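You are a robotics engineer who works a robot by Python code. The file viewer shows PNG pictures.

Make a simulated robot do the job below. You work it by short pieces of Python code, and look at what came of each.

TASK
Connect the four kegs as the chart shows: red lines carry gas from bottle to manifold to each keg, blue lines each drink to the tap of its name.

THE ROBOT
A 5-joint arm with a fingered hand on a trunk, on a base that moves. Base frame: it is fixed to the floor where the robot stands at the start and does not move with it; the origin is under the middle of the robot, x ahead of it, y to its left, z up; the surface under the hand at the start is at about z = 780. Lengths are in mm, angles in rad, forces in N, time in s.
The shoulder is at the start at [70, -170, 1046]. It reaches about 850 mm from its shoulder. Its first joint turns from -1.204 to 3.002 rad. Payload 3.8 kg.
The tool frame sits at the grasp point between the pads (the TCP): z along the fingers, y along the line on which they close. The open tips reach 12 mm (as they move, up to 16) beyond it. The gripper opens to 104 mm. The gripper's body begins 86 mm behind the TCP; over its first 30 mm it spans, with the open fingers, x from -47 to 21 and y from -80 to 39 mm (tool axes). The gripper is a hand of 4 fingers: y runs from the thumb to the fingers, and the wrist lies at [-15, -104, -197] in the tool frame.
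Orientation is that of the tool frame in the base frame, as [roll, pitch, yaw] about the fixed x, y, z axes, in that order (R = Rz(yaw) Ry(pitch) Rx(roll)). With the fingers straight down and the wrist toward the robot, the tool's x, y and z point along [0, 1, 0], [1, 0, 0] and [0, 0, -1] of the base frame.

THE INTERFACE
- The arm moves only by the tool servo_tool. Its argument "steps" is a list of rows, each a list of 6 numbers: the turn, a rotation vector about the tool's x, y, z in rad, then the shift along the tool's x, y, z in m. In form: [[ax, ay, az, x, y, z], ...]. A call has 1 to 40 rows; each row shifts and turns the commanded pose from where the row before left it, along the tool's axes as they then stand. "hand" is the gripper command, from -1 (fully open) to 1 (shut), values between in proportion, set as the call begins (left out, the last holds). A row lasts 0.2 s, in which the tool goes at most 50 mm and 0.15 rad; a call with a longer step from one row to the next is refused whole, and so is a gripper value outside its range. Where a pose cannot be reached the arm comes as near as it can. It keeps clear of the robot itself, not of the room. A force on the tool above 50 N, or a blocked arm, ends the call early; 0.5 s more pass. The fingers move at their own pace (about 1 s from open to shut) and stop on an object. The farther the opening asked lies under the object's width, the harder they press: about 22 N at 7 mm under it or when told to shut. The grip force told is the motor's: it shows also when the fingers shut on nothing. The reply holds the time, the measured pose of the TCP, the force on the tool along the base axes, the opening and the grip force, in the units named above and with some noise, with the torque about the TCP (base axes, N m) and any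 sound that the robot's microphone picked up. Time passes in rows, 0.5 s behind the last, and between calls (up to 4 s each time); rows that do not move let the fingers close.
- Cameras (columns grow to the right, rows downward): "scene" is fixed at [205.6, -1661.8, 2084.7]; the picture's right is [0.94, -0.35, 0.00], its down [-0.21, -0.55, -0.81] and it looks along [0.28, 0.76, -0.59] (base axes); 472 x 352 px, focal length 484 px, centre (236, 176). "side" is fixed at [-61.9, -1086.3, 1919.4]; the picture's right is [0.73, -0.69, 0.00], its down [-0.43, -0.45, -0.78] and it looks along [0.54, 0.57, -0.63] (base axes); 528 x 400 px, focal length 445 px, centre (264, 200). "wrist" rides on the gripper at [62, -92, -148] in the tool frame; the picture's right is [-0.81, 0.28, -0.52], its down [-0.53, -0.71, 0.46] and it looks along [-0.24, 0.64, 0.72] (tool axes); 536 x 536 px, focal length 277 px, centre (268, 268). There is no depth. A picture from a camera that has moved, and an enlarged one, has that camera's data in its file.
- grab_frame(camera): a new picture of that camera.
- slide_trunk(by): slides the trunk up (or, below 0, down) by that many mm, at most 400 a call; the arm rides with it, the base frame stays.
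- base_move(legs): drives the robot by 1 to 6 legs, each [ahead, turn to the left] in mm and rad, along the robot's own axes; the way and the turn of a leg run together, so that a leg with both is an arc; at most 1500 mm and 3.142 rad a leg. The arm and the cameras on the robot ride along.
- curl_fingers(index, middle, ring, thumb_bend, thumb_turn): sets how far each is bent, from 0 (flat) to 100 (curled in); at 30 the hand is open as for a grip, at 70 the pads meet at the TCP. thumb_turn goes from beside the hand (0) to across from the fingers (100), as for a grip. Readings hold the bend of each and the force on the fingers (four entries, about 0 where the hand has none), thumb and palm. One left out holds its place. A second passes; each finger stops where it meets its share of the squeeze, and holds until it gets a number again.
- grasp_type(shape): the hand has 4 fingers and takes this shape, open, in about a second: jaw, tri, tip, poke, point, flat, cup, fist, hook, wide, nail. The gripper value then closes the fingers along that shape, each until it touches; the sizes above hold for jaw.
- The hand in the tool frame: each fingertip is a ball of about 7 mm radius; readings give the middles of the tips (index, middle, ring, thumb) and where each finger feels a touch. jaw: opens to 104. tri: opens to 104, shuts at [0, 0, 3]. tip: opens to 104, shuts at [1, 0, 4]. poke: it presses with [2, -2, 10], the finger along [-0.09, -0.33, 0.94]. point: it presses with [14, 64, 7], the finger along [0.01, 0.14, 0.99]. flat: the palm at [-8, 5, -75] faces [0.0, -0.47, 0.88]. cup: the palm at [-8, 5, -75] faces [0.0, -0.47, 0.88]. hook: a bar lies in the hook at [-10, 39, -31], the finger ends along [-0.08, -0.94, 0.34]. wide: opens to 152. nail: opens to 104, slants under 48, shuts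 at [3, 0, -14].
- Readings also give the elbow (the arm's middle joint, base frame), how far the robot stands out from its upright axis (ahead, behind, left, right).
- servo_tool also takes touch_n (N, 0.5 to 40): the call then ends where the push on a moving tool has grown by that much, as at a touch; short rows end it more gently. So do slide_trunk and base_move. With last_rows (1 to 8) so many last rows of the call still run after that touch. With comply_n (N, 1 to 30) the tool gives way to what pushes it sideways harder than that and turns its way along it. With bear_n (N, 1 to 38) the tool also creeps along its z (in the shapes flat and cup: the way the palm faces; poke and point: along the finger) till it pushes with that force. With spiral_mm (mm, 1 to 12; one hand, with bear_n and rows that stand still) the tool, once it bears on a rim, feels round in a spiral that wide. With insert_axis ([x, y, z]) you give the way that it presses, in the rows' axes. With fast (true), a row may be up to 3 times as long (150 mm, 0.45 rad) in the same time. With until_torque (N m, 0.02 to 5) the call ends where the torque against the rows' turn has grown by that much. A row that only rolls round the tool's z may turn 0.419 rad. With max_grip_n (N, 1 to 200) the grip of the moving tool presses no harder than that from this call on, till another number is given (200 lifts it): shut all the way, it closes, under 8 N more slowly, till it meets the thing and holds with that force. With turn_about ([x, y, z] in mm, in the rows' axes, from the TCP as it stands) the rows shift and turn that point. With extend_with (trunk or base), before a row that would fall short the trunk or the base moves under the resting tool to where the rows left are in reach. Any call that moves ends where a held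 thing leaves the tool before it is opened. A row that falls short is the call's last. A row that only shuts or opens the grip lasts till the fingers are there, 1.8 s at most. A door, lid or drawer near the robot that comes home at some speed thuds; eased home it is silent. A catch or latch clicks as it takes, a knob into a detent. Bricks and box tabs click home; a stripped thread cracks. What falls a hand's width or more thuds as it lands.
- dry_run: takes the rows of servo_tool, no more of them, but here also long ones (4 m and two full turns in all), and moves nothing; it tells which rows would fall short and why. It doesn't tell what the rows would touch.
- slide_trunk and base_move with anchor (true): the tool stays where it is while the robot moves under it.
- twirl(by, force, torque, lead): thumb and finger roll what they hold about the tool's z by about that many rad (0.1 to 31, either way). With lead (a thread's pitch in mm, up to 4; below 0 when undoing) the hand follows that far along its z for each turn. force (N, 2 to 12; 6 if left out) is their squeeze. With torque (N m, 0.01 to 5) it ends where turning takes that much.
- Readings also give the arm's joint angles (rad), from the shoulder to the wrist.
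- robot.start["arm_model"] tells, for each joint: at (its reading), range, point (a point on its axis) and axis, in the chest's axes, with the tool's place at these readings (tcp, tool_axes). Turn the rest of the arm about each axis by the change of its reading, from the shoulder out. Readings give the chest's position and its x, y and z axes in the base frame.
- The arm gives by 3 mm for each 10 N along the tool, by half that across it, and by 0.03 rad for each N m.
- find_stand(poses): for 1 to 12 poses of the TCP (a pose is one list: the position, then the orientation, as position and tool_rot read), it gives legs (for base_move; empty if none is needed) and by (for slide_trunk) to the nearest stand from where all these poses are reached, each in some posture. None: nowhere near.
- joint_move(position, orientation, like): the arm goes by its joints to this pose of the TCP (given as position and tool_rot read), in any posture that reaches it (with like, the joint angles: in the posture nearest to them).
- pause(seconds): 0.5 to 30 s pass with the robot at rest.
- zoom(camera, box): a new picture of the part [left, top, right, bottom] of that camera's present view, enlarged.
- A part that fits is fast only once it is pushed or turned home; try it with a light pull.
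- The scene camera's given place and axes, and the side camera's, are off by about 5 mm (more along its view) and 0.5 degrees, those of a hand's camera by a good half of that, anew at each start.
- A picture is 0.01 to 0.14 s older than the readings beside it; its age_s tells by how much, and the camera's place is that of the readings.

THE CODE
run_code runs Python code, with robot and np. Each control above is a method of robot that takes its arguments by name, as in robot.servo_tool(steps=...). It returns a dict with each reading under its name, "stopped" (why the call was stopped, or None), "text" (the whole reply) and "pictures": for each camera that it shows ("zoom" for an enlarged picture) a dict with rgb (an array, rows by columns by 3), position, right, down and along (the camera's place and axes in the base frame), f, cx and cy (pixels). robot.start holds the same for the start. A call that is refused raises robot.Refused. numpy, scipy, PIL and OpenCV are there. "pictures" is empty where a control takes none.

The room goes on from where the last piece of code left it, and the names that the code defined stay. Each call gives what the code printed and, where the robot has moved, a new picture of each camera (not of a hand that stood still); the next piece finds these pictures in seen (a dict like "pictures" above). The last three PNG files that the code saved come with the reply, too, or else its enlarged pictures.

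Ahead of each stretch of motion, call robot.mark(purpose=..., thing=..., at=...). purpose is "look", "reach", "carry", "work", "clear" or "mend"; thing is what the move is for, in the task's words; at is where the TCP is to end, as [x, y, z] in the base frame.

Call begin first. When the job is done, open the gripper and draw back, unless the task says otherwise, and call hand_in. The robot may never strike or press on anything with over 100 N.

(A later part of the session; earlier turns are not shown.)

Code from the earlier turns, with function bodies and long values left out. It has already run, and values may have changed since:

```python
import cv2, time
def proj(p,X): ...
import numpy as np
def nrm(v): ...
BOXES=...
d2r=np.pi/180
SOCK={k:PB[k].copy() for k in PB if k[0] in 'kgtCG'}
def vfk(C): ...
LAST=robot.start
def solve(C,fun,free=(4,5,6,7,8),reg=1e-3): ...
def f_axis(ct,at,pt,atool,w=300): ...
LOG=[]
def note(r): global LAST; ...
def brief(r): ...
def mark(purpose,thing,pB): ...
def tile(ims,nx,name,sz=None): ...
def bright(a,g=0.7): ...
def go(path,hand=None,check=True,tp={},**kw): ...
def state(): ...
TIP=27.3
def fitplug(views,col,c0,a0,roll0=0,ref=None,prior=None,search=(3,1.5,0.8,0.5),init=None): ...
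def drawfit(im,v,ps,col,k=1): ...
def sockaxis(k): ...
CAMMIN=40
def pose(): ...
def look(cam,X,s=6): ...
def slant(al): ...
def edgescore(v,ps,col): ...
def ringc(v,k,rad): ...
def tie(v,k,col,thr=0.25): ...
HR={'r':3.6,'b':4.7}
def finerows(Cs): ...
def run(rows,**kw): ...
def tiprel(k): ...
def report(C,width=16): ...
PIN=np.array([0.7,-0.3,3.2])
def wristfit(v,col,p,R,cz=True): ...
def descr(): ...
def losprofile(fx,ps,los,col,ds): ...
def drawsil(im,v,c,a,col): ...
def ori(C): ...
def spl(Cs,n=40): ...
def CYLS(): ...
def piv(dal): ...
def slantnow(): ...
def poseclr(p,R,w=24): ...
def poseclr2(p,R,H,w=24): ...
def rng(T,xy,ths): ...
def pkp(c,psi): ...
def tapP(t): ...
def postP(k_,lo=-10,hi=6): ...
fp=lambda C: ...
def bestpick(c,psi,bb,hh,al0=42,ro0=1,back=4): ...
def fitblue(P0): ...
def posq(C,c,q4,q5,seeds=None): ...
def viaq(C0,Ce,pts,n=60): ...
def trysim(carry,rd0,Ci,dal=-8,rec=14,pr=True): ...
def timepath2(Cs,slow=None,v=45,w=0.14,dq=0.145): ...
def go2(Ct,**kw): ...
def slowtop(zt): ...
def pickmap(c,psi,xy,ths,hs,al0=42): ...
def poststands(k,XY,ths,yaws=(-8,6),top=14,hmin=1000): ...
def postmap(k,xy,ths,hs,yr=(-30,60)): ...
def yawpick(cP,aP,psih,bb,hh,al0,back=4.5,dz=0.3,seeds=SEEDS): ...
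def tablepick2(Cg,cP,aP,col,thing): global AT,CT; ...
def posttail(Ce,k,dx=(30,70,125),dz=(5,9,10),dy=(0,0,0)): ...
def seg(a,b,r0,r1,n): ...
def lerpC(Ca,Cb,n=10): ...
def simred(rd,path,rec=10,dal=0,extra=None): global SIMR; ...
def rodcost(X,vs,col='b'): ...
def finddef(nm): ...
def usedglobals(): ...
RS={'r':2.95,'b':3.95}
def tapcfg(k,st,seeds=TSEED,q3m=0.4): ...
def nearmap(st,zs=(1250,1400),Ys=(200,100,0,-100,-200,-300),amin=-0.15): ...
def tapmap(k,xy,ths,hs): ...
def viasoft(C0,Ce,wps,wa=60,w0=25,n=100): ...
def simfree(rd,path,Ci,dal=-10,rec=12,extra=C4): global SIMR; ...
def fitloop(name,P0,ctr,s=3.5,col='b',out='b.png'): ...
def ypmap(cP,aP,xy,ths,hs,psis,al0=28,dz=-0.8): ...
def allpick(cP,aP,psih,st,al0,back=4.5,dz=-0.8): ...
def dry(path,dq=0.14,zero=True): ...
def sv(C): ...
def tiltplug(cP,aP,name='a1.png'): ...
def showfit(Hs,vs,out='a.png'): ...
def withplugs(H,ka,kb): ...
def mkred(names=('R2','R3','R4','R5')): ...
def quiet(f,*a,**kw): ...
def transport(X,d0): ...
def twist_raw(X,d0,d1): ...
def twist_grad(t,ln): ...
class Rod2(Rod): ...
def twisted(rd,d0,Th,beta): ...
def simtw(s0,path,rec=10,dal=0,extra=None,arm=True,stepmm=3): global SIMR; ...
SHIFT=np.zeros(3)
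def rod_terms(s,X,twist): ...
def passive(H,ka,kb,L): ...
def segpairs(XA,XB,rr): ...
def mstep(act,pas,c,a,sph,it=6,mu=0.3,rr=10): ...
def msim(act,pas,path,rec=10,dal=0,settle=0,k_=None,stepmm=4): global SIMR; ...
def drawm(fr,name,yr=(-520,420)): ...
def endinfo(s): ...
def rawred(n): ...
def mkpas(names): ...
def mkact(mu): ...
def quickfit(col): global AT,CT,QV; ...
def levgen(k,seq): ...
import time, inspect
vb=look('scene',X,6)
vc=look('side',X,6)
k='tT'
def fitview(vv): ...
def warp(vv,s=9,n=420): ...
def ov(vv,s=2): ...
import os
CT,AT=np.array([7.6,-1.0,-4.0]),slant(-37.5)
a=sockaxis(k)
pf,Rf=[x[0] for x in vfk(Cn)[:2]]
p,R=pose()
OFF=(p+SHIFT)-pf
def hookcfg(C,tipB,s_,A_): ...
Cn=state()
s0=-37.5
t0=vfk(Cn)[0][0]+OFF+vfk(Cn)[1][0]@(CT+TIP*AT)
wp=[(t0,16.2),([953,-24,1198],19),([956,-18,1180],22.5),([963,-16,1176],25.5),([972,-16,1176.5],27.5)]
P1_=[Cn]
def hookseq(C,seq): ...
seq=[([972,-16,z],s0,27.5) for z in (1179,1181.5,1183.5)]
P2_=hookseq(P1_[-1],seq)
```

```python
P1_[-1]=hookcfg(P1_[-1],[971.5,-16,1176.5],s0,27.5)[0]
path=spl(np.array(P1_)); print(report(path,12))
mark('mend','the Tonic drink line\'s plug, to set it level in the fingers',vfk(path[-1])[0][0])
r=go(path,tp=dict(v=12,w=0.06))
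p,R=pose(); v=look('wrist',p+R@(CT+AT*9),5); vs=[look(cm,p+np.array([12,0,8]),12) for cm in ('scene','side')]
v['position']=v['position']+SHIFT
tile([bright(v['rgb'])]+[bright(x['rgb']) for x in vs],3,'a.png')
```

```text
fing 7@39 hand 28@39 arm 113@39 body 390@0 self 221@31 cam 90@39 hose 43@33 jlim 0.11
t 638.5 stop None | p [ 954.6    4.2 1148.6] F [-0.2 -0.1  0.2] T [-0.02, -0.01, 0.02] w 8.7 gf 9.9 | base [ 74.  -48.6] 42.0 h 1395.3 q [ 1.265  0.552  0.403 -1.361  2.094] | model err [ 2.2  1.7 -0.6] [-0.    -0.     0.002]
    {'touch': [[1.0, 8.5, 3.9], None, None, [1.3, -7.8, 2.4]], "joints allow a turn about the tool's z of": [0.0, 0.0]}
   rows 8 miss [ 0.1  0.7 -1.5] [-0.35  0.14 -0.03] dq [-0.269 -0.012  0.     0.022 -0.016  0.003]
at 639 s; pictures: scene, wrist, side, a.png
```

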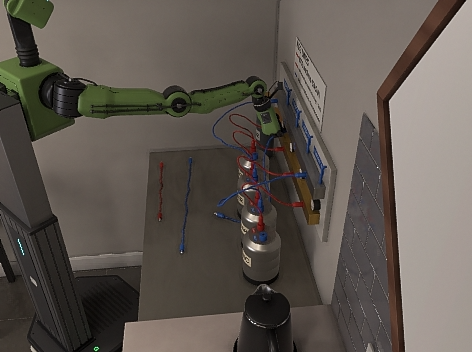

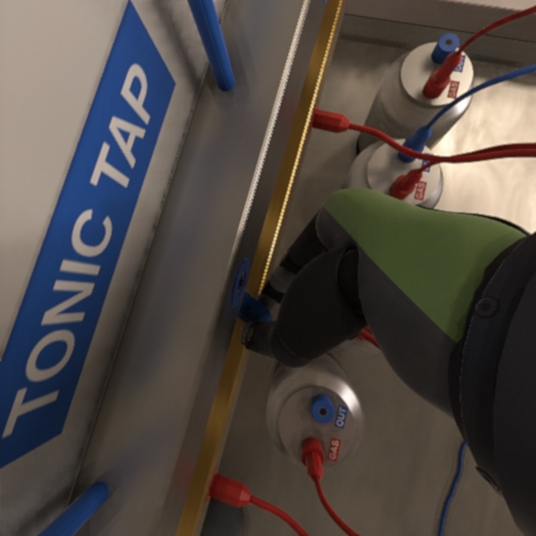

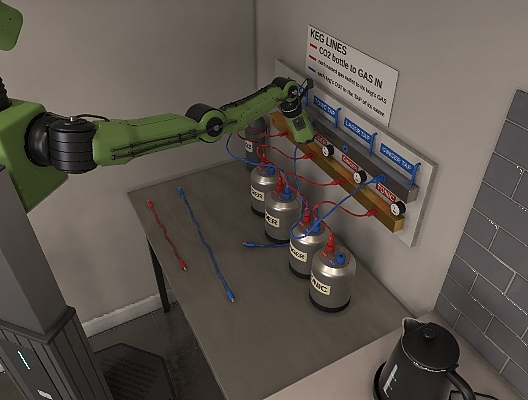

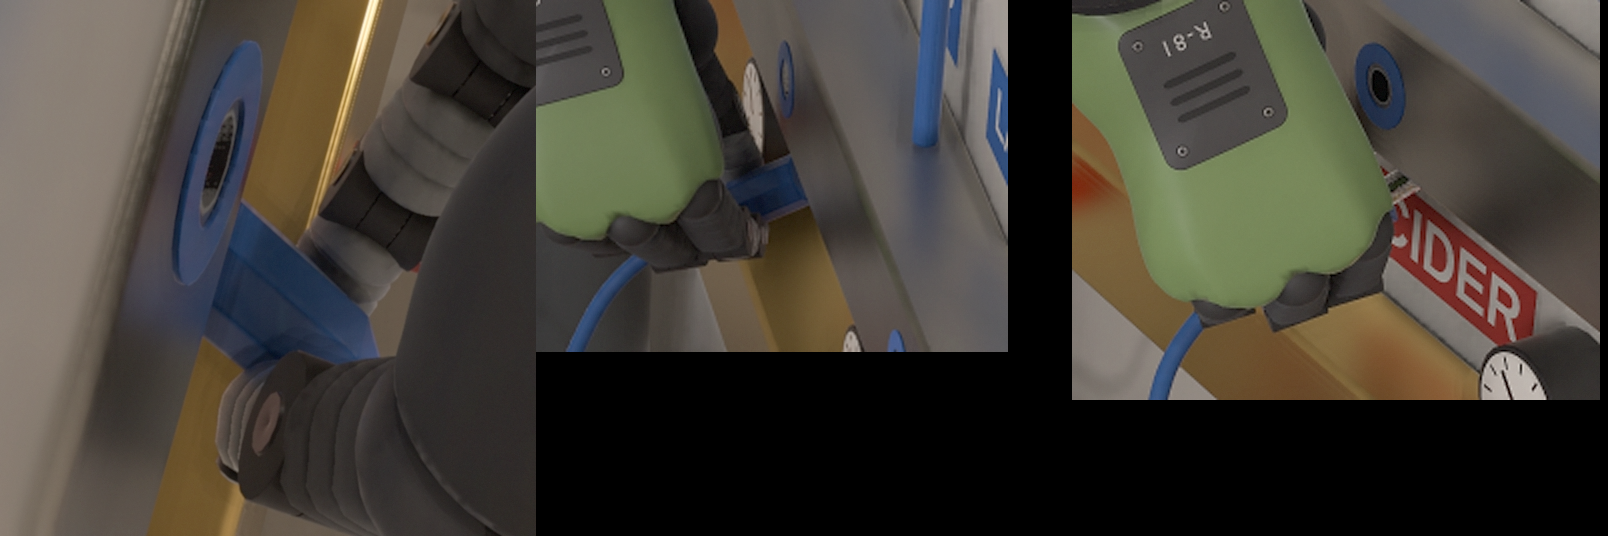

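```python
p,R=pose(); p=p+SHIFT
v2,sh,sc=tie(v,k,'b',0.3); print('tie',sh,sc)
vt=[tie(x,k,'b',0.3) for x in vs]; print([(x[1],x[2]) for x in vt])
CTs,ATs=CT.copy(),AT.copy(); res=[]
for s_ in (-10,-18,-26):
    CT,AT=CTs.copy(),ATs.copy(); CT,AT=piv(s_-slantnow())
    (ps,x,sd,cost),c0_,a0_=wristfit(v,'b',p,R,False); c_=R.T@(ps[0]-p); a_=R.T@ps[1]; res.append((edgescore(v,ps,'b'),ps))
    print(s_,'%.2f'%res[-1][0],c_.round(1),a_.round(3),np.degrees(np.arctan2(a_[2],a_[0])).round(1),'tip',(ps[0]+TIP*ps[1]).round(1),ps[1].round(2))
CT,AT=CTs,ATs
ps=max(res,key=lambda o:o[0])[1]
im=bright(v['rgb']); drawfit(im,v,ps,'b'); ims=[im]
for v_,_,_ in vt:
    im=bright(v_['rgb']); drawsil(im,v_,ps[0],ps[1],'b'); ims.append(im)
tile(ims,3,'a.png')
```

```text
tie [-0.67963643  0.27203897 -0.13698842] 1.0117452
[(None, np.float32(0.20288086)), (array([-0.02949486,  0.01912089, -0.00299633]), np.float32(1.4157457))]
-10 0.57 [10.3 -1.  -1.7] [ 0.987 -0.015 -0.162] -9.3 tip [ 984.4  -10.  1168.3] [ 0.8  -0.34  0.49]
-18 0.67 [ 9.2 -0.8 -1.2] [ 0.956  0.008 -0.292] -17.0 tip [ 981.3  -11.7 1169.3] [ 0.71 -0.42  0.56]
-26 0.52 [ 9.6 -1.  -2.3] [ 0.898  0.009 -0.44 ] -26.1 tip [ 977.9  -14.  1172.7] [ 0.59 -0.48  0.65]
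at 639 s; pictures: a.png
```

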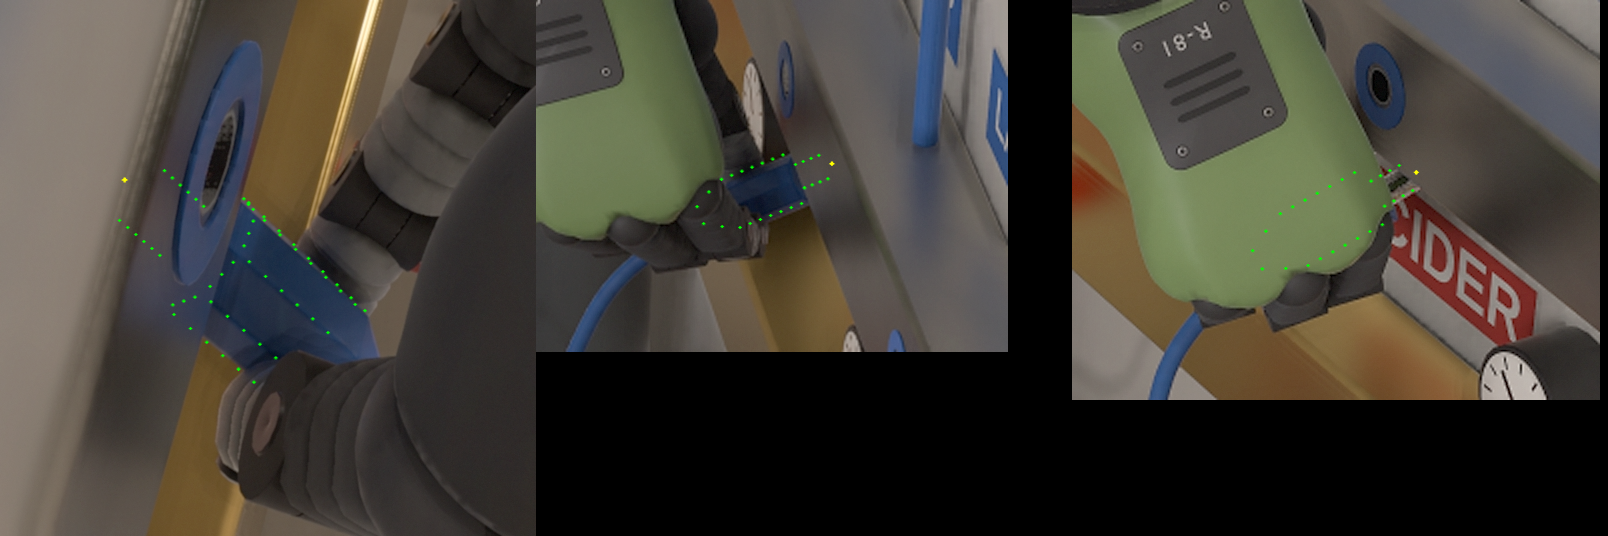

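```python
CT=R.T@(ps[0]-p); AT=R.T@ps[1]; AT[1]=0; AT=nrm(AT); SHIFT=SHIFT+0.7*sh; print(descr(),SHIFT)
Cn=state(); pf,Rf=[x[0] for x in vfk(Cn)[:2]]; p,R=pose(); OFF=(p+SHIFT)-pf
seq=[([979,-13,1173],-17,28),([977,-14,1177],-17,28.5),([975.5,-15,1180.5],-16,29)]
for tau in (39,32,25,18,11,5,0):
    A_=np.interp(tau,[0,45],[36,29]); e_=np.arcsin(0.82*np.sin(tau*d2r)); top=max(2*np.cos(e_),3.95*np.cos(e_)-2*np.sin(e_))
    seq.append(([np.interp(tau,[0,20,45],[974.5,974,975]),-16,1183-top],A_-tau,A_))
nA=len(seq)
seq+=[([x,-16,1183-3.95],36,36) for x in (976,977.2,978.3,979.4,980.5,981.6,982.7)]
P2_=hookseq(Cn,seq); print(report(P2_,12)); rowsH=finerows(P2_)
print(np.round(np.array(rowsH)*[1,1,1,1000,1000,1000],2))
```

```text
in hand [ 9.2 -0.8 -1.2] slant -17.0 yaw 0.0 [ 0.05981007 -0.9716259   0.03710462]
fing 9@0 hand 30@0 arm 114@0 body 390@0 self 211@10 cam 90@10 hose 43@0 jlim 0.37
[[-0.01  0.01 -0.01  0.28 -0.3  -3.98]
 [-0.01  0.01 -0.    0.13 -1.23 -4.04]
 [-0.01  0.01 -0.    0.2  -0.95 -4.06]
 [-0.01  0.02 -0.01 -1.4   1.06 -4.65]
 [-0.01  0.02 -0.   -1.09  0.35 -4.33]
 [-0.01  0.02 -0.   -0.46  0.27 -4.39]
 [-0.    0.02 -0.    0.29  0.2  -4.29]
 [-0.    0.02 -0.    1.19  0.16 -4.01]
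 [-0.    0.02 -0.    1.51  0.11 -3.28]
 [ 0.    0.01  0.    1.58  0.08 -2.59]
 [ 0.    0.    0.    1.21 -0.    0.89]
 [ 0.   -0.    0.    0.97 -0.    0.71]
 [ 0.   -0.    0.    0.89 -0.    0.65]
 [ 0.    0.    0.    0.89 -0.    0.65]
 [ 0.    0.    0.    0.89 -0.    0.65]
 [ 0.    0.    0.    0.89 -0.    0.65]
 [ 0.    0.    0.    0.89 -0.    0.65]]
at 639 s; pictures: none, as the robot has not moved
```

```python
mark('mend','the Tonic drink line\'s plug, to set it level in the fingers',vfk(P2_[-3])[0][0])
r=run(rowsH,touch_n=4)
p,R=pose(); CT,AT=piv(36-slantnow())
v=look('wrist',p+R@(CT+AT*9),5); vs=[look(cm,p+np.array([20,0,0]),12) for cm in ('scene','side')]
tile([bright(v['rgb'])]+[bright(x['rgb']) for x in vs],3,'a.png')
```

```text
t 642.8 stop stopped in row 15: the force on the tool changed by as much as was asked; the commanded pose now lies on the row's line, as far along as the tool got | p [ 939.4  -15.5 1179. ] F [-2.  -0.2 -1.7] T [0.0, 0.05, 0.0] w 4.1 gf 16.7 | base [ 73.6 -48.6] 42.0 h 1395.3 q [ 1.007  0.583  0.937 -1.588  2.231] | model err [2.6 0.8 0.5] [ 0.    -0.001  0.003]
    {'touch': [[0.9, 6.3, 4.4], None, None, [1.4, -8.6, 2.0]], "joints allow a turn about the tool's z of": [0.0, 0.0], 'stopped in row 15': "the force on the tool changed by as much as was asked; the commanded pose now lies on the row's line, as far along as the tool got"}
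at 643 s; pictures: scene, wrist, side, a.png
```

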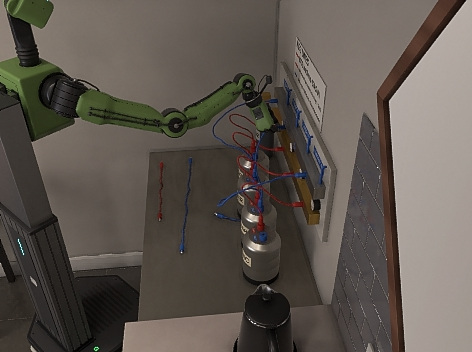

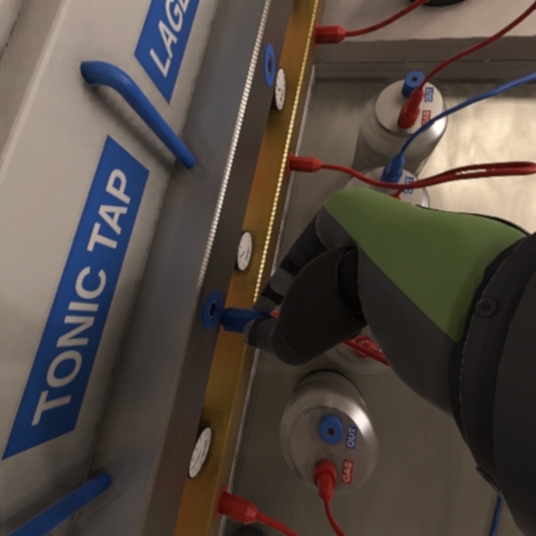

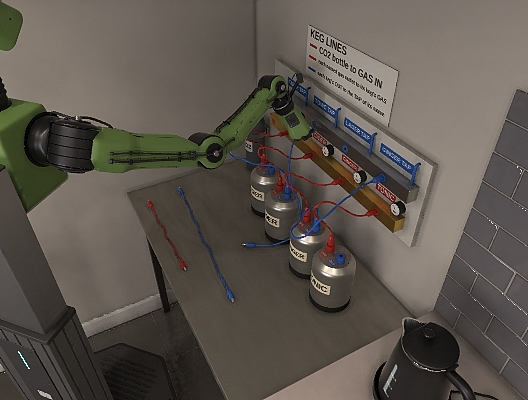

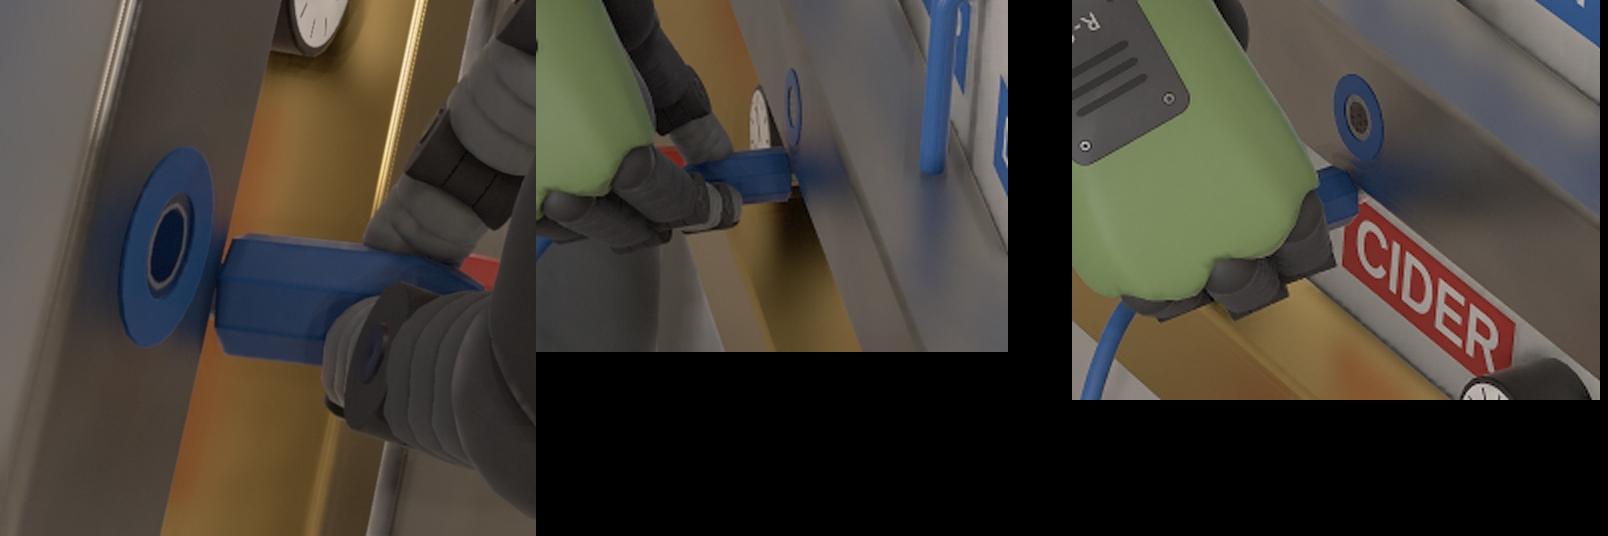

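```python
print({k_:LAST[k_] for k_ in ('bend','finger forces','fingertips','touch')})
for r_ in LOG[-4:]: print(r_['bend'],r_['fingertips'][0],r_['fingertips'][3],r_['touch'])
p,R=pose(); v0=dict(v); v0['position']=v['position']+SHIFT; v2,sh,sc=tie(v0,k,'b',0.3); print('tie',sh,sc); p=p+SHIFT+sh
vt=[tie(x,k,'b',0.3) for x in vs]; print([(x[1],x[2]) for x in vt])
(ps,x,sd,cost),c0_,a0_=wristfit(v2,'b',p,R,True); c_=R.T@(ps[0]-p); a_=R.T@ps[1]
print('%.2f'%edgescore(v2,ps,'b'),c_.round(1),a_.round(3),np.degrees(np.arctan2(a_[2],a_[0])).round(1),'tip',(ps[0]+TIP*ps[1]).round(1),ps[1].round(2),'roll',ps[4]/d2r)
im=bright(v['rgb']); drawfit(im,v2,ps,'b'); ims=[im]
for v_,_,_ in vt:
    im=bright(v_['rgb']); drawsil(im,v_,ps[0],ps[1],'b'); ims.append(im)
for im,v_ in zip(ims,[v2]+[x[0] for x in vt]):
    for j in (0,3):
        X=p+R@np.array(LAST['fingertips'][j]); u=proj(v_,X); rr=7*v_['f']/((X-v_['position'])@v_['along']); cv2.circle(im,(int(u[0]),int(u[1])),int(rr),(255,0,255),1)
tile(ims,3,'a.png')
for j in (0,3):
    d=np.array(LAST['fingertips'][j])-c_; print('along %.1f y %.1f m %.1f'%(d@a_,d[1],d@np.cross(a_,[0,1,0])))
```

```text
{'bend': [68.0, 100.0, 100.0, 66.0, 100.0], 'finger forces': [16.9, 0.0, 0.1, 0.0, 16.1, 0.1], 'fingertips': [[1.1, 7.8, 4.0], [-8.3, -2.1, -58.6], [-26.9, -4.4, -66.1], [1.6, -11.0, 2.6]], 'touch': [[0.9, 6.3, 4.4], None, None, [1.4, -8.6, 2.0]]}
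[66.0, 100.0, 100.0, 64.0, 100.0] [1.3, 10.7, 4.2] [0.4, -15.4, 1.7] [[1.6, 7.1, 4.5], None, None, [1.7, -9.1, 3.9]]
[69.0, 100.0, 100.0, 64.0, 100.0] [0.5, 8.6, 3.8] [0.5, -13.4, 2.1] [[1.0, 7.4, 2.9], None, None, [0.7, -8.9, 2.1]]
[67.0, 100.0, 100.0, 65.0, 100.0] [1.1, 9.0, 4.1] [2.9, -13.6, 2.2] [[1.0, 8.5, 3.9], None, None, [1.3, -7.8, 2.4]]
[68.0, 100.0, 100.0, 66.0, 100.0] [1.1, 7.8, 4.0] [1.6, -11.0, 2.6] [[0.9, 6.3, 4.4], None, None, [1.4, -8.6, 2.0]]
tie [-0.35859616  0.60901194 -0.13351213] 1.0782707
[(None, np.float32(0.21136355)), (array([-0.05926453,  0.06748061,  0.03659703]), np.float32(0.6237216))]
0.83 [ 6.3 -0.7 13.3] [0.686 0.004 0.728] 46.7 tip [ 978.1   -9.2 1168.8] [ 0.98  0.09 -0.16] roll 9.438029315556772
along -10.3 y 8.5 m -2.6
along -11.1 y -10.3 m -3.9
at 643 s; pictures: a.png
```

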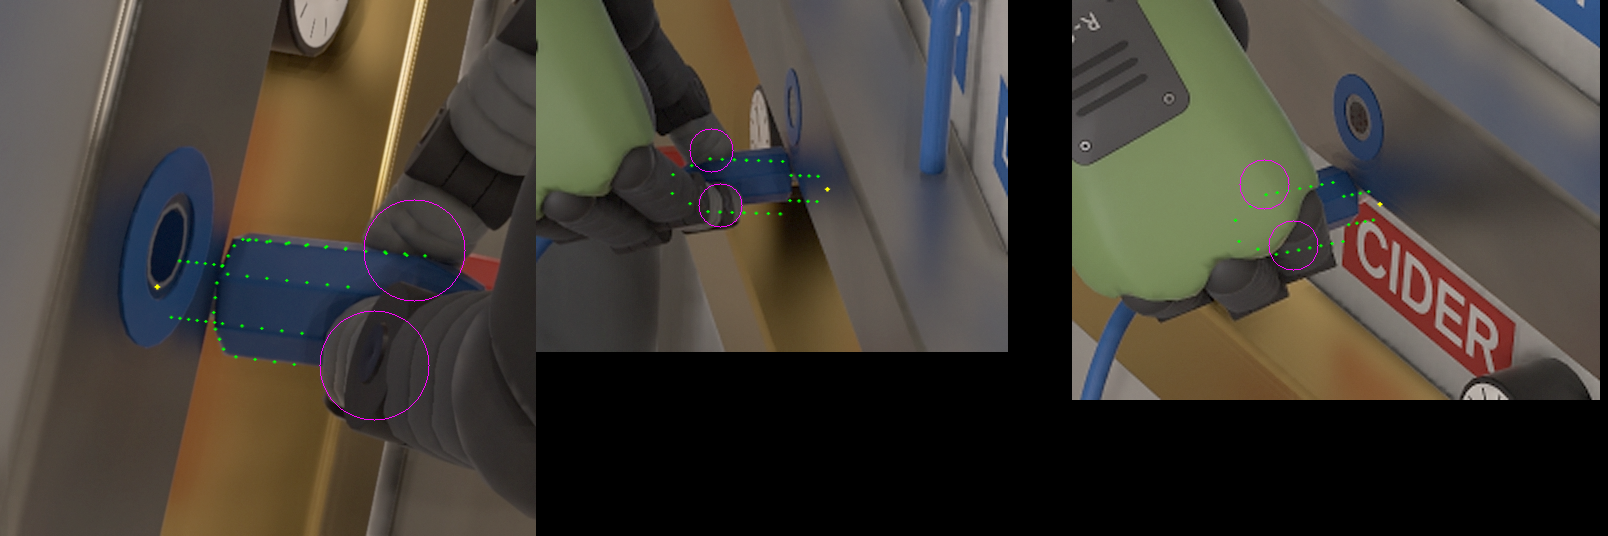

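```python
for i in list(range(131,143))+list(range(164,174))+list(range(179,201))+list(range(207,len(LOG))):
    r_=LOG[i]
    if r_['gripper_force']>1: print(i,'w',r_['grip_width'],'gf',r_['gripper_force'],r_['bend'][0],r_['bend'][3],r_['fingertips'][0],r_['fingertips'][3],r_['touch'][0],r_['touch'][3])
im=cv2.resize(bright(v['rgb'])[170:440,200:536],None,fx=2.5,fy=2.5,interpolation=cv2.INTER_CUBIC)
im2=cv2.resize(bright(vs[0]['rgb'])[90:270,90:300],None,fx=3.75,fy=3.75,interpolation=cv2.INTER_CUBIC)
tile([im,im2],2,'a.png')
```

```text
131 w 10.2 gf 22.2 66.0 66.0 [0.7, 11.5, 3.9] [-0.1, -12.2, 2.2] [1.6, 8.0, 3.9] [-0.8, -6.3, 2.6]
132 w 10.2 gf 22.0 66.0 66.0 [0.7, 11.5, 3.9] [-0.1, -12.2, 2.2] [0.9, 7.9, 4.3] [0.0, -6.8, 2.5]
133 w 10.2 gf 21.8 66.0 66.0 [0.7, 11.5, 3.9] [0.9, -12.0, 3.1] [0.9, 8.8, 4.7] [1.7, -6.8, 2.7]
134 w 9.4 gf 22.3 65.0 67.0 [0.7, 11.5, 3.9] [-1.3, -11.1, 2.6] [0.8, 9.3, 4.3] [-1.0, -7.0, 2.1]
135 w 9.6 gf 21.8 66.0 66.0 [0.7, 11.5, 3.9] [-1.5, -12.7, 2.5] [0.4, 7.6, 4.5] [-1.1, -7.1, 2.3]
136 w 9.0 gf 21.9 66.0 67.0 [0.7, 11.5, 3.9] [-4.5, -11.5, 1.5] [-0.4, 7.9, 4.1] [-4.2, -7.1, 1.7]
137 w 8.6 gf 21.7 65.0 67.0 [0.7, 11.5, 3.9] [-4.9, -12.0, 1.8] [0.3, 9.5, 3.7] [-4.1, -7.1, 1.6]
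138 w 8.6 gf 22.5 65.0 67.0 [0.7, 11.5, 3.9] [-5.7, -11.7, 1.7] [0.2, 8.6, 3.6] [-4.9, -5.9, 2.1]
139 w 8.6 gf 22.3 65.0 67.0 [1.8, 12.7, 4.0] [-6.8, -10.8, 2.2] [-0.4, 8.7, 3.3] [-6.2, -5.5, 1.1]
140 w 8.6 gf 22.0 65.0 67.0 [1.8, 12.7, 4.0] [-7.8, -9.6, 2.5] [-0.3, 8.7, 3.7] [-7.0, -6.2, 2.7]
141 w 8.6 gf 21.8 65.0 67.0 [1.8, 12.7, 4.0] [-7.8, -9.6, 2.5] [0.1, 8.6, 3.2] [-7.6, -6.9, 0.8]
142 w 8.5 gf 21.9 65.0 67.0 [1.8, 12.7, 4.0] [-5.5, -10.0, 2.2] [0.9, 9.3, 3.9] [-6.6, -6.2, 1.1]
164 w 10.2 gf 10.7 67.0 64.0 [1.6, 9.9, 3.8] [-0.2, -14.6, 2.5] [0.3, 6.0, 4.3] [1.3, -9.7, 3.9]
165 w 10.0 gf 10.0 67.0 64.0 [1.6, 9.9, 3.8] [1.5, -15.3, 3.9] [0.9, 5.5, 4.4] [1.5, -9.7, 2.6]
166 w 10.3 gf 10.4 67.0 64.0 [0.9, 8.0, 3.5] [0.1, -15.9, 2.3] [-0.1, 5.1, 4.8] [-0.1, -10.9, 3.1]
167 w 9.7 gf 9.7 68.0 64.0 [0.9, 8.0, 3.5] [1.7, -15.3, 3.1] [0.7, 4.7, 4.1] [1.1, -10.9, 2.9]
168 w 6.5 gf 10.0 66.0 65.0 [1.6, 9.7, 4.3] [0.0, -14.8, 3.0] [-0.4, 6.7, 3.6] [0.5, -10.4, 4.4]
169 w 6.2 gf 9.9 66.0 65.0 [1.6, 9.7, 4.3] [0.0, -14.8, 3.0] [-0.5, 5.7, 4.4] [0.3, -9.8, 3.8]
170 w 6.8 gf 17.6 66.0 65.0 [4.0, 10.5, 5.0] [0.0, -13.8, 2.6] [4.3, 5.7, 5.1] [0.7, -8.9, 2.6]
171 w 3.3 gf 22.0 65.0 66.0 [1.1, 10.2, 4.6] [-5.1, -10.7, 2.4] [1.1, 7.9, 5.2] [-4.5, -7.2, 2.3]
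172 w 2.9 gf 21.7 64.0 66.0 [1.1, 10.8, 5.3] [-4.3, -11.9, 2.1] [-0.5, 9.3, 5.2] [-4.9, -5.7, 2.6]
173 w 2.3 gf 22.4 65.0 66.0 [2.4, 10.0, 4.9] [-3.6, -12.1, 2.5] [0.9, 8.1, 5.4] [-2.2, -7.5, 3.4]
179 w 10.9 gf 10.1 67.0 65.0 [5.1, 11.4, 4.3] [-0.7, -14.4, 2.7] [2.9, 6.9, 3.7] [0.2, -8.6, 3.0]
180 w 10.2 gf 9.9 66.0 65.0 [0.6, 10.9, 3.8] [2.1, -14.0, 2.4] [1.3, 7.4, 4.5] [0.8, -8.2, 2.8]
181 w 11.3 gf 9.5 66.0 64.0 [0.6, 10.9, 3.8] [1.0, -14.4, 2.6] [0.8, 6.6, 4.2] [1.4, -8.7, 2.5]
182 w 10.3 gf 21.7 66.0 65.0 [1.6, 11.8, 3.7] [-0.5, -12.5, 1.7] [2.6, 6.3, 3.6] [0.8, -7.7, 2.2]
183 w 10.1 gf 21.8 66.0 65.0 [1.1, 11.3, 3.8] [-0.5, -12.5, 1.7] [1.0, 6.7, 4.0] [-0.2, -7.6, 1.7]
184 w 10.1 gf 22.0 66.0 65.0 [1.1, 11.3, 3.8] [-1.0, -13.4, 2.0] [1.1, 8.0, 4.4] [-1.4, -8.4, 1.8]
185 w 9.7 gf 22.6 66.0 65.0 [0.9, 12.5, 3.5] [0.9, -12.9, 1.4] [1.0, 8.5, 3.7] [0.0, -7.5, 2.0]
186 w 9.9 gf 22.2 66.0 65.0 [0.7, 11.1, 4.4] [3.9, -12.8, 1.7] [0.8, 7.7, 4.0] [2.7, -7.4, 3.8]
190 w 7.1 gf 10.3 70.0 65.0 [0.3, 6.2, 3.8] [-1.0, -14.2, 3.5] [2.4, 3.0, 1.8] [0.8, -9.1, 1.0]
193 w 11.0 gf 21.8 67.0 65.0 [0.7, 11.1, 3.8] [0.9, -14.2, 3.7] [1.0, 6.6, 3.8] [1.1, -9.2, 2.2]
194 w 9.4 gf 21.9 67.0 65.0 [0.7, 11.1, 3.8] [3.0, -13.8, 3.6] [0.8, 6.8, 4.3] [1.8, -7.4, 2.6]
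195 w 9.3 gf 21.7 66.0 65.0 [0.7, 11.1, 3.8] [-1.8, -12.8, 2.2] [-0.2, 7.6, 3.8] [0.0, -8.1, 2.1]
196 w 8.8 gf 21.5 66.0 65.0 [0.7, 11.1, 3.8] [2.7, -13.1, 3.0] [0.6, 8.1, 3.6] [2.4, -8.8, 3.5]
197 w 8.8 gf 22.2 66.0 65.0 [0.7, 11.1, 3.8] [1.0, -13.2, 2.1] [1.9, 8.6, 3.8] [1.1, -8.0, 3.4]
198 w 8.4 gf 22.1 66.0 65.0 [0.7, 11.1, 3.8] [-0.2, -13.0, 2.0] [1.2, 8.1, 4.1] [1.2, -8.4, 2.9]
199 w 7.8 gf 21.9 65.0 66.0 [0.9, 12.6, 4.1] [1.3, -11.6, 2.1] [1.1, 8.3, 4.3] [0.4, -7.1, 3.5]
200 w 7.8 gf 22.0 65.0 66.0 [0.9, 12.6, 4.1] [2.6, -12.9, 3.0] [1.8, 7.9, 4.4] [3.0, -7.5, 2.4]
207 w 11.8 gf 10.1 67.0 63.0 [2.1, 9.9, 4.1] [-0.1, -15.4, 1.7] [0.7, 5.9, 3.7] [0.5, -9.8, 1.4]
208 w 11.7 gf 10.1 67.0 63.0 [0.7, 10.4, 4.5] [1.8, -15.3, 2.3] [1.2, 6.2, 4.0] [1.2, -9.2, 2.1]
209 w 12.7 gf 9.9 66.0 63.0 [1.3, 10.7, 4.2] [1.2, -14.6, 2.4] [0.6, 6.3, 3.8] [0.9, -8.5, 1.7]
210 w 12.7 gf 9.7 67.0 63.0 [1.3, 10.7, 4.2] [-0.7, -15.2, 2.1] [0.4, 6.3, 4.5] [0.5, -9.1, 2.0]
211 w 11.5 gf 9.8 66.0 64.0 [1.3, 10.7, 4.2] [0.4, -15.4, 1.7] [1.6, 7.1, 4.5] [1.7, -9.1, 3.9]
212 w 9.7 gf 10.0 69.0 64.0 [0.5, 8.6, 3.8] [0.5, -13.4, 2.1] [1.0, 7.4, 2.9] [0.7, -8.9, 2.1]
213 w 8.7 gf 9.9 67.0 65.0 [1.1, 9.0, 4.1] [2.9, -13.6, 2.2] [1.0, 8.5, 3.9] [1.3, -7.8, 2.4]
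214 w 4.1 gf 16.7 68.0 66.0 [1.1, 7.8, 4.0] [1.6, -11.0, 2.6] [0.9, 6.3, 4.4] [1.4, -8.6, 2.0]
at 643 s; pictures: a.png
```

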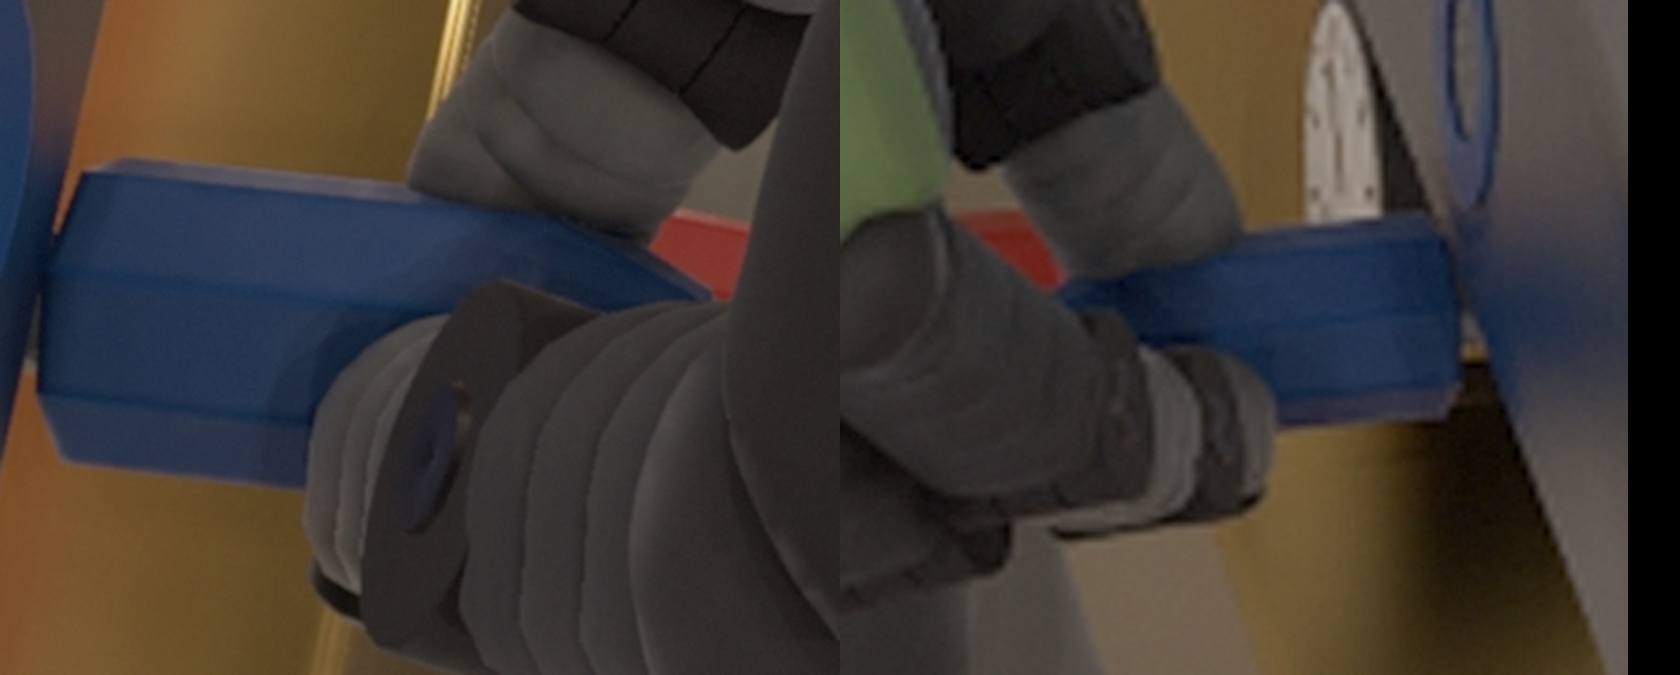

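```python
print(proj(vs[0],SOCK[k]),ringc(vs[0],k,HR['b']),proj(vs[1],SOCK[k]))
fx=[tie(vs[0],k,'b',0.15)[0],vt[1][0]]
los=nrm(ps[0]+5*ps[1]-v2['position']); ds=np.arange(-10,3.1,0.5); pr,n=losprofile(fx,ps,los,'b',ds); print(n,dict(zip(ds,pr.round(1))))
best=[]
for d in (-3,-4.5,-6):
  c0=ps[0]+d*los
  ps2,x,sd,cost=fitplug([v2]+fx,'b',c0,ps[1],ps[4],ref=R[:,1],search=(0.8,0.6,0.4),prior=[3,3,3,0.08,0.2,0.15])
  c_=R.T@(ps2[0]-p); a_=R.T@ps2[1]; best.append((edgescore(v2,ps2,'b'),ps2))
  print(d,'%.2f'%best[-1][0],c_.round(1),a_.round(3),np.degrees(np.arctan2(a_[2],a_[0])).round(1),'tip',(ps2[0]+TIP*ps2[1]).round(1),ps2[1].round(2),'roll %.0f'%(ps2[4]/d2r),np.round(sd,2))
ps2=max(best,key=lambda o:o[0])[1]
im=bright(v['rgb']); drawfit(im,v2,ps2,'b'); ims=[im[150:450,100:500]]
for v_ in fx:
    im=bright(v_['rgb']); drawsil(im,v_,ps2[0],ps2[1],'b'); u=proj(v_,SOCK[k]); cv2.drawMarker(im,(int(u[0]),int(u[1])),(0,255,255),cv2.MARKER_CROSS,7,1); ims.append(cv2.resize(im[60:260,130:330],None,fx=2.5,fy=2.5,interpolation=cv2.INTER_CUBIC))
tile(ims,3,'a.png')
```

```text
[256.30364371 106.66184545] (array([252.6288441 , 102.82727194]), np.float32(0.21136355)) [286.41260911 117.30748083]
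47 {np.float64(-10.0): np.float64(11.0), np.float64(-9.5): np.float64(11.1), np.float64(-9.0): np.float64(11.2), np.float64(-8.5): np.float64(10.6), np.float64(-8.0): np.float64(10.9), np.float64(-7.5): np.float64(9.9), np.float64(-7.0): np.float64(11.8), np.float64(-6.5): np.float64(12.8), np.float64(-6.0): np.float64(13.5), np.float64(-5.5): np.float64(11.7), np.float64(-5.0): np.float64(13.2), np.float64(-4.5): np.float64(14.1), np.float64(-4.0): np.float64(14.3), np.float64(-3.5): np.float64(12.2), np.float64(-3.0): np.float64(13.1), np.float64(-2.5): np.float64(13.5), np.float64(-2.0): np.float64(13.3), np.float64(-1.5): np.float64(12.9), np.float64(-1.0): np.float64(13.0), np.float64(-0.5): np.float64(11.5), np.float64(0.0): np.float64(13.3), np.float64(0.5): np.float64(14.2), np.float64(1.0): np.float64(12.4), np.float64(1.5): np.float64(10.3), np.float64(2.0): np.float64(9.4), np.float64(2.5): np.float64(8.9), np.float64(3.0): np.float64(9.9)}
-3 0.81 [ 6.8 -1.9 11.1] [ 0.71  -0.021  0.704] 44.8 tip [ 977.4   -9.1 1172.3] [ 0.99  0.1  -0.12] roll 9 [0.18 0.15 0.22 0.01 0.02 0.02]
-4.5 0.81 [ 7.2 -2.9  9.5] [0.692 0.    0.722] 46.2 tip [ 976.6   -9.2 1173.2] [ 0.98  0.09 -0.15] roll 9 [0.2  0.18 0.27 0.01 0.02 0.02]
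-6 0.71 [ 7.4 -3.4  8.9] [ 0.702 -0.008  0.712] 45.4 tip [ 976.5   -9.2 1174.5] [ 0.99  0.09 -0.13] roll 9 [0.19 0.16 0.25 0.01 0.02 0.02]
at 643 s; pictures: a.png
```

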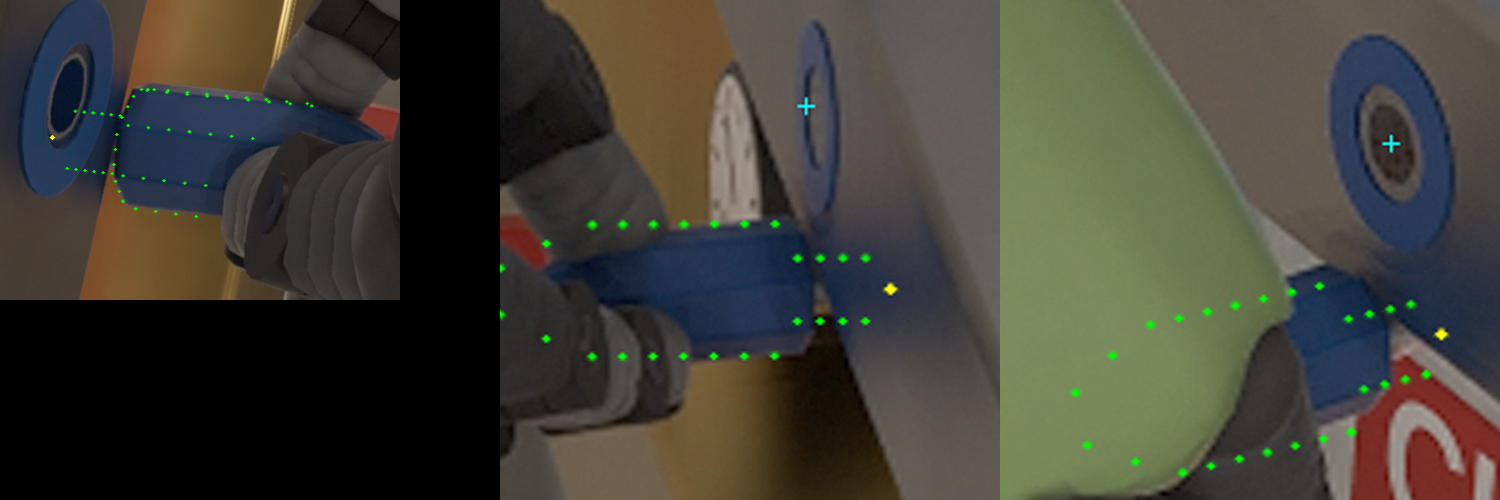

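```python
fx=[vs[0],vt[1][0]]; best=[]
for d in (-2.5,-4):
 for dt in (-0.08,-0.16):
  c0=ps[0]+d*los; lp=nrm(los-(los@ps[1])*ps[1]); a0=nrm(ps[1]+dt*lp)
  ps2,x,sd,cost=fitplug([v2]+fx,'b',c0,a0,ps[4],ref=R[:,1],search=(0.8,0.6,0.4),prior=[3,3,3,0.2,0.2,0.15])
  c_=R.T@(ps2[0]-p); a_=R.T@ps2[1]; sc=[edgescore(v_,ps2,'b') for v_ in [v2]+fx]; best.append((sum(sc),ps2))
  print(d,dt,np.round(sc,2),c_.round(1),a_.round(3),np.degrees(np.arctan2(a_[2],a_[0])).round(1),'tip',(ps2[0]+TIP*ps2[1]).round(1),ps2[1].round(2),'roll %.0f'%(ps2[4]/d2r))
ps2=max(best,key=lambda o:o[0])[1]
im=bright(v['rgb']); drawfit(im,v2,ps2,'b'); ims=[cv2.resize(im[180:430,150:500],None,fx=2,fy=2)]
for v_ in fx:
    im=bright(v_['rgb']); drawsil(im,v_,ps2[0],ps2[1],'b'); u=proj(v_,SOCK[k]); cv2.drawMarker(im,(int(u[0]),int(u[1])),(0,255,255),cv2.MARKER_CROSS,7,1); ims.append(cv2.resize(im[60:260,150:320],None,fx=2.5,fy=2.5,interpolation=cv2.INTER_CUBIC))
cv2.imwrite('a.png',np.hstack(ims)[...,::-1])
```

```text
-2.5 -0.08 [0.79 0.72 0.71] [ 6.9 -2.2 10.7] [ 0.724 -0.03   0.689] 43.5 tip [ 977.3   -9.2 1173.4] [ 0.99  0.09 -0.09] roll 10
-2.5 -0.16 [0.78 0.76 0.85] [ 6.9 -2.2 10.8] [ 0.773 -0.078  0.63 ] 39.2 tip [ 977.4   -9.2 1175.8] [ 1.    0.09 -0.  ] roll 9
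-4 -0.08 [0.75 0.8  0.86] [ 7.1 -2.4 10.2] [ 0.761 -0.059  0.646] 40.3 tip [ 977.2   -9.5 1175.7] [ 1.    0.09 -0.03] roll 7
-4 -0.16 [0.75 0.78 0.85] [ 7.  -2.4 10.5] [ 0.778 -0.086  0.622] 38.6 tip [ 977.4   -9.1 1176.4] [1.   0.09 0.01] roll 9
at 643 s; pictures: a.png
```

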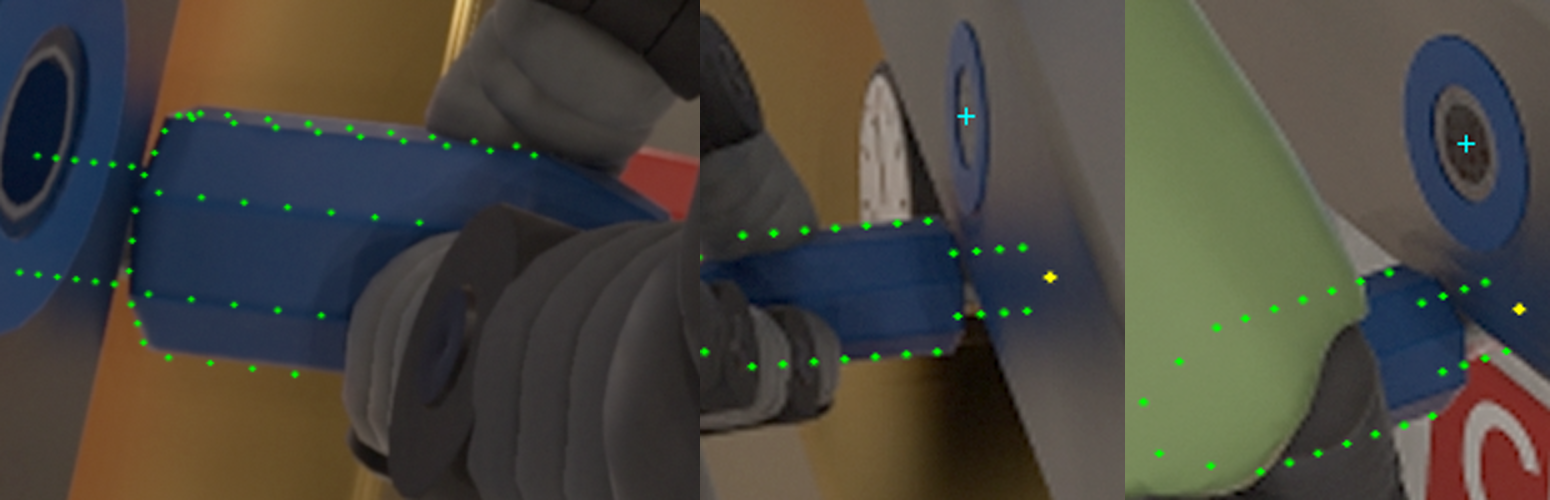

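```python
SHIFT=SHIFT+sh; CT=np.array([7.0,-2.0,10.4]); AT=nrm(np.array([0.768,-0.035,0.637])); print(descr(),SHIFT,tiprel(k))
Cn=state(); pf,Rf=[x[0] for x in vfk(Cn)[:2]]; p,R=pose(); OFF=(p+SHIFT)-pf; s1=slantnow()
t0=pf+OFF+Rf@(CT+TIP*AT); print(t0,ori(Cn))
seq=[(t0+[-5,0,-0.8],s1,36),(t0+[-13,0,-1.5],s1,36),([958.5,-10,1177],s1-1,36),([957.5,-12,1187],s1-2,36),([958.5,-15,1198],s1-3,35.5),([961,-16,1202.5],s1-4,35)]
seq[-1]=(SOCK[k]-[3,0,0],s1-4,35)
P3_=hookseq(Cn,seq); print(report(P3_,12)); rowsH=finerows(P3_); print(SOCK[k])
print(np.round(np.array(rowsH)*[1,1,1,1000,1000,1000],2))
```

```text
in hand [ 7.  -2.  10.4] slant 39.7 yaw -2.0 [-0.29878609 -0.36261396 -0.09640751] (array([ 13.7,   5.6, -28. ]), array([ 0.998,  0.061, -0.034]))
[ 977.37243869  -10.45785798 1175.16460919] psi -0 al 36 ro 32
fing 17@0 hand 57@0 arm 154@0 body 390@0 self 209@3 cam 90@3 hose 50@3 jlim 0.29
[ 963.70099255  -16.0167474  1203.19277312]
[[-0.01 -0.   -0.01 -4.39  0.41 -2.46]
 [-0.01 -0.   -0.01 -6.79  0.31 -4.26]
 [-0.    0.   -0.   -3.62 -2.13 -5.12]
 [-0.    0.   -0.    4.44 -3.38 -7.89]
 [-0.   -0.01 -0.    7.1  -3.02 -8.06]
 [ 0.   -0.01  0.    4.51 -1.76 -2.53]]
at 643 s; pictures: none, as the robot has not moved
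```

```python
mark('carry','the Tonic drink line to the Tonic tap',vfk(P3_[-1])[0][0])
CT,AT=piv(-4); Xw=SOCK[k]-[14,0,0]
r=note(robot.servo_tool(steps=rowsH))
v=look('wrist',Xw,5); vs=[look(cm,Xw,14) for cm in ('scene','side')]
brief(r); tile([bright(v['rgb'])]+[bright(x['rgb']) for x in vs],3,'a.png')
```

```text
t 645.6 stop None | p [ 922.6  -20.7 1205.2] F [-0.3 -0.3 -0.9] T [-0.01, -0.03, 0.02] w 4.5 gf 10.0 | base [ 74.1 -48.7] 42.0 h 1395.3 q [ 0.998  0.599  1.054 -1.712  2.199] | model err [0.9 1.1 0.8] [ 0.001 -0.002  0.001]
    {'touch': [[1.4, 6.2, 3.3], None, None, [1.6, -9.2, 2.7]], "joints allow a turn about the tool's z of": [0.0, -0.175]}
at 646 s; pictures: scene, wrist, side, a.png
```

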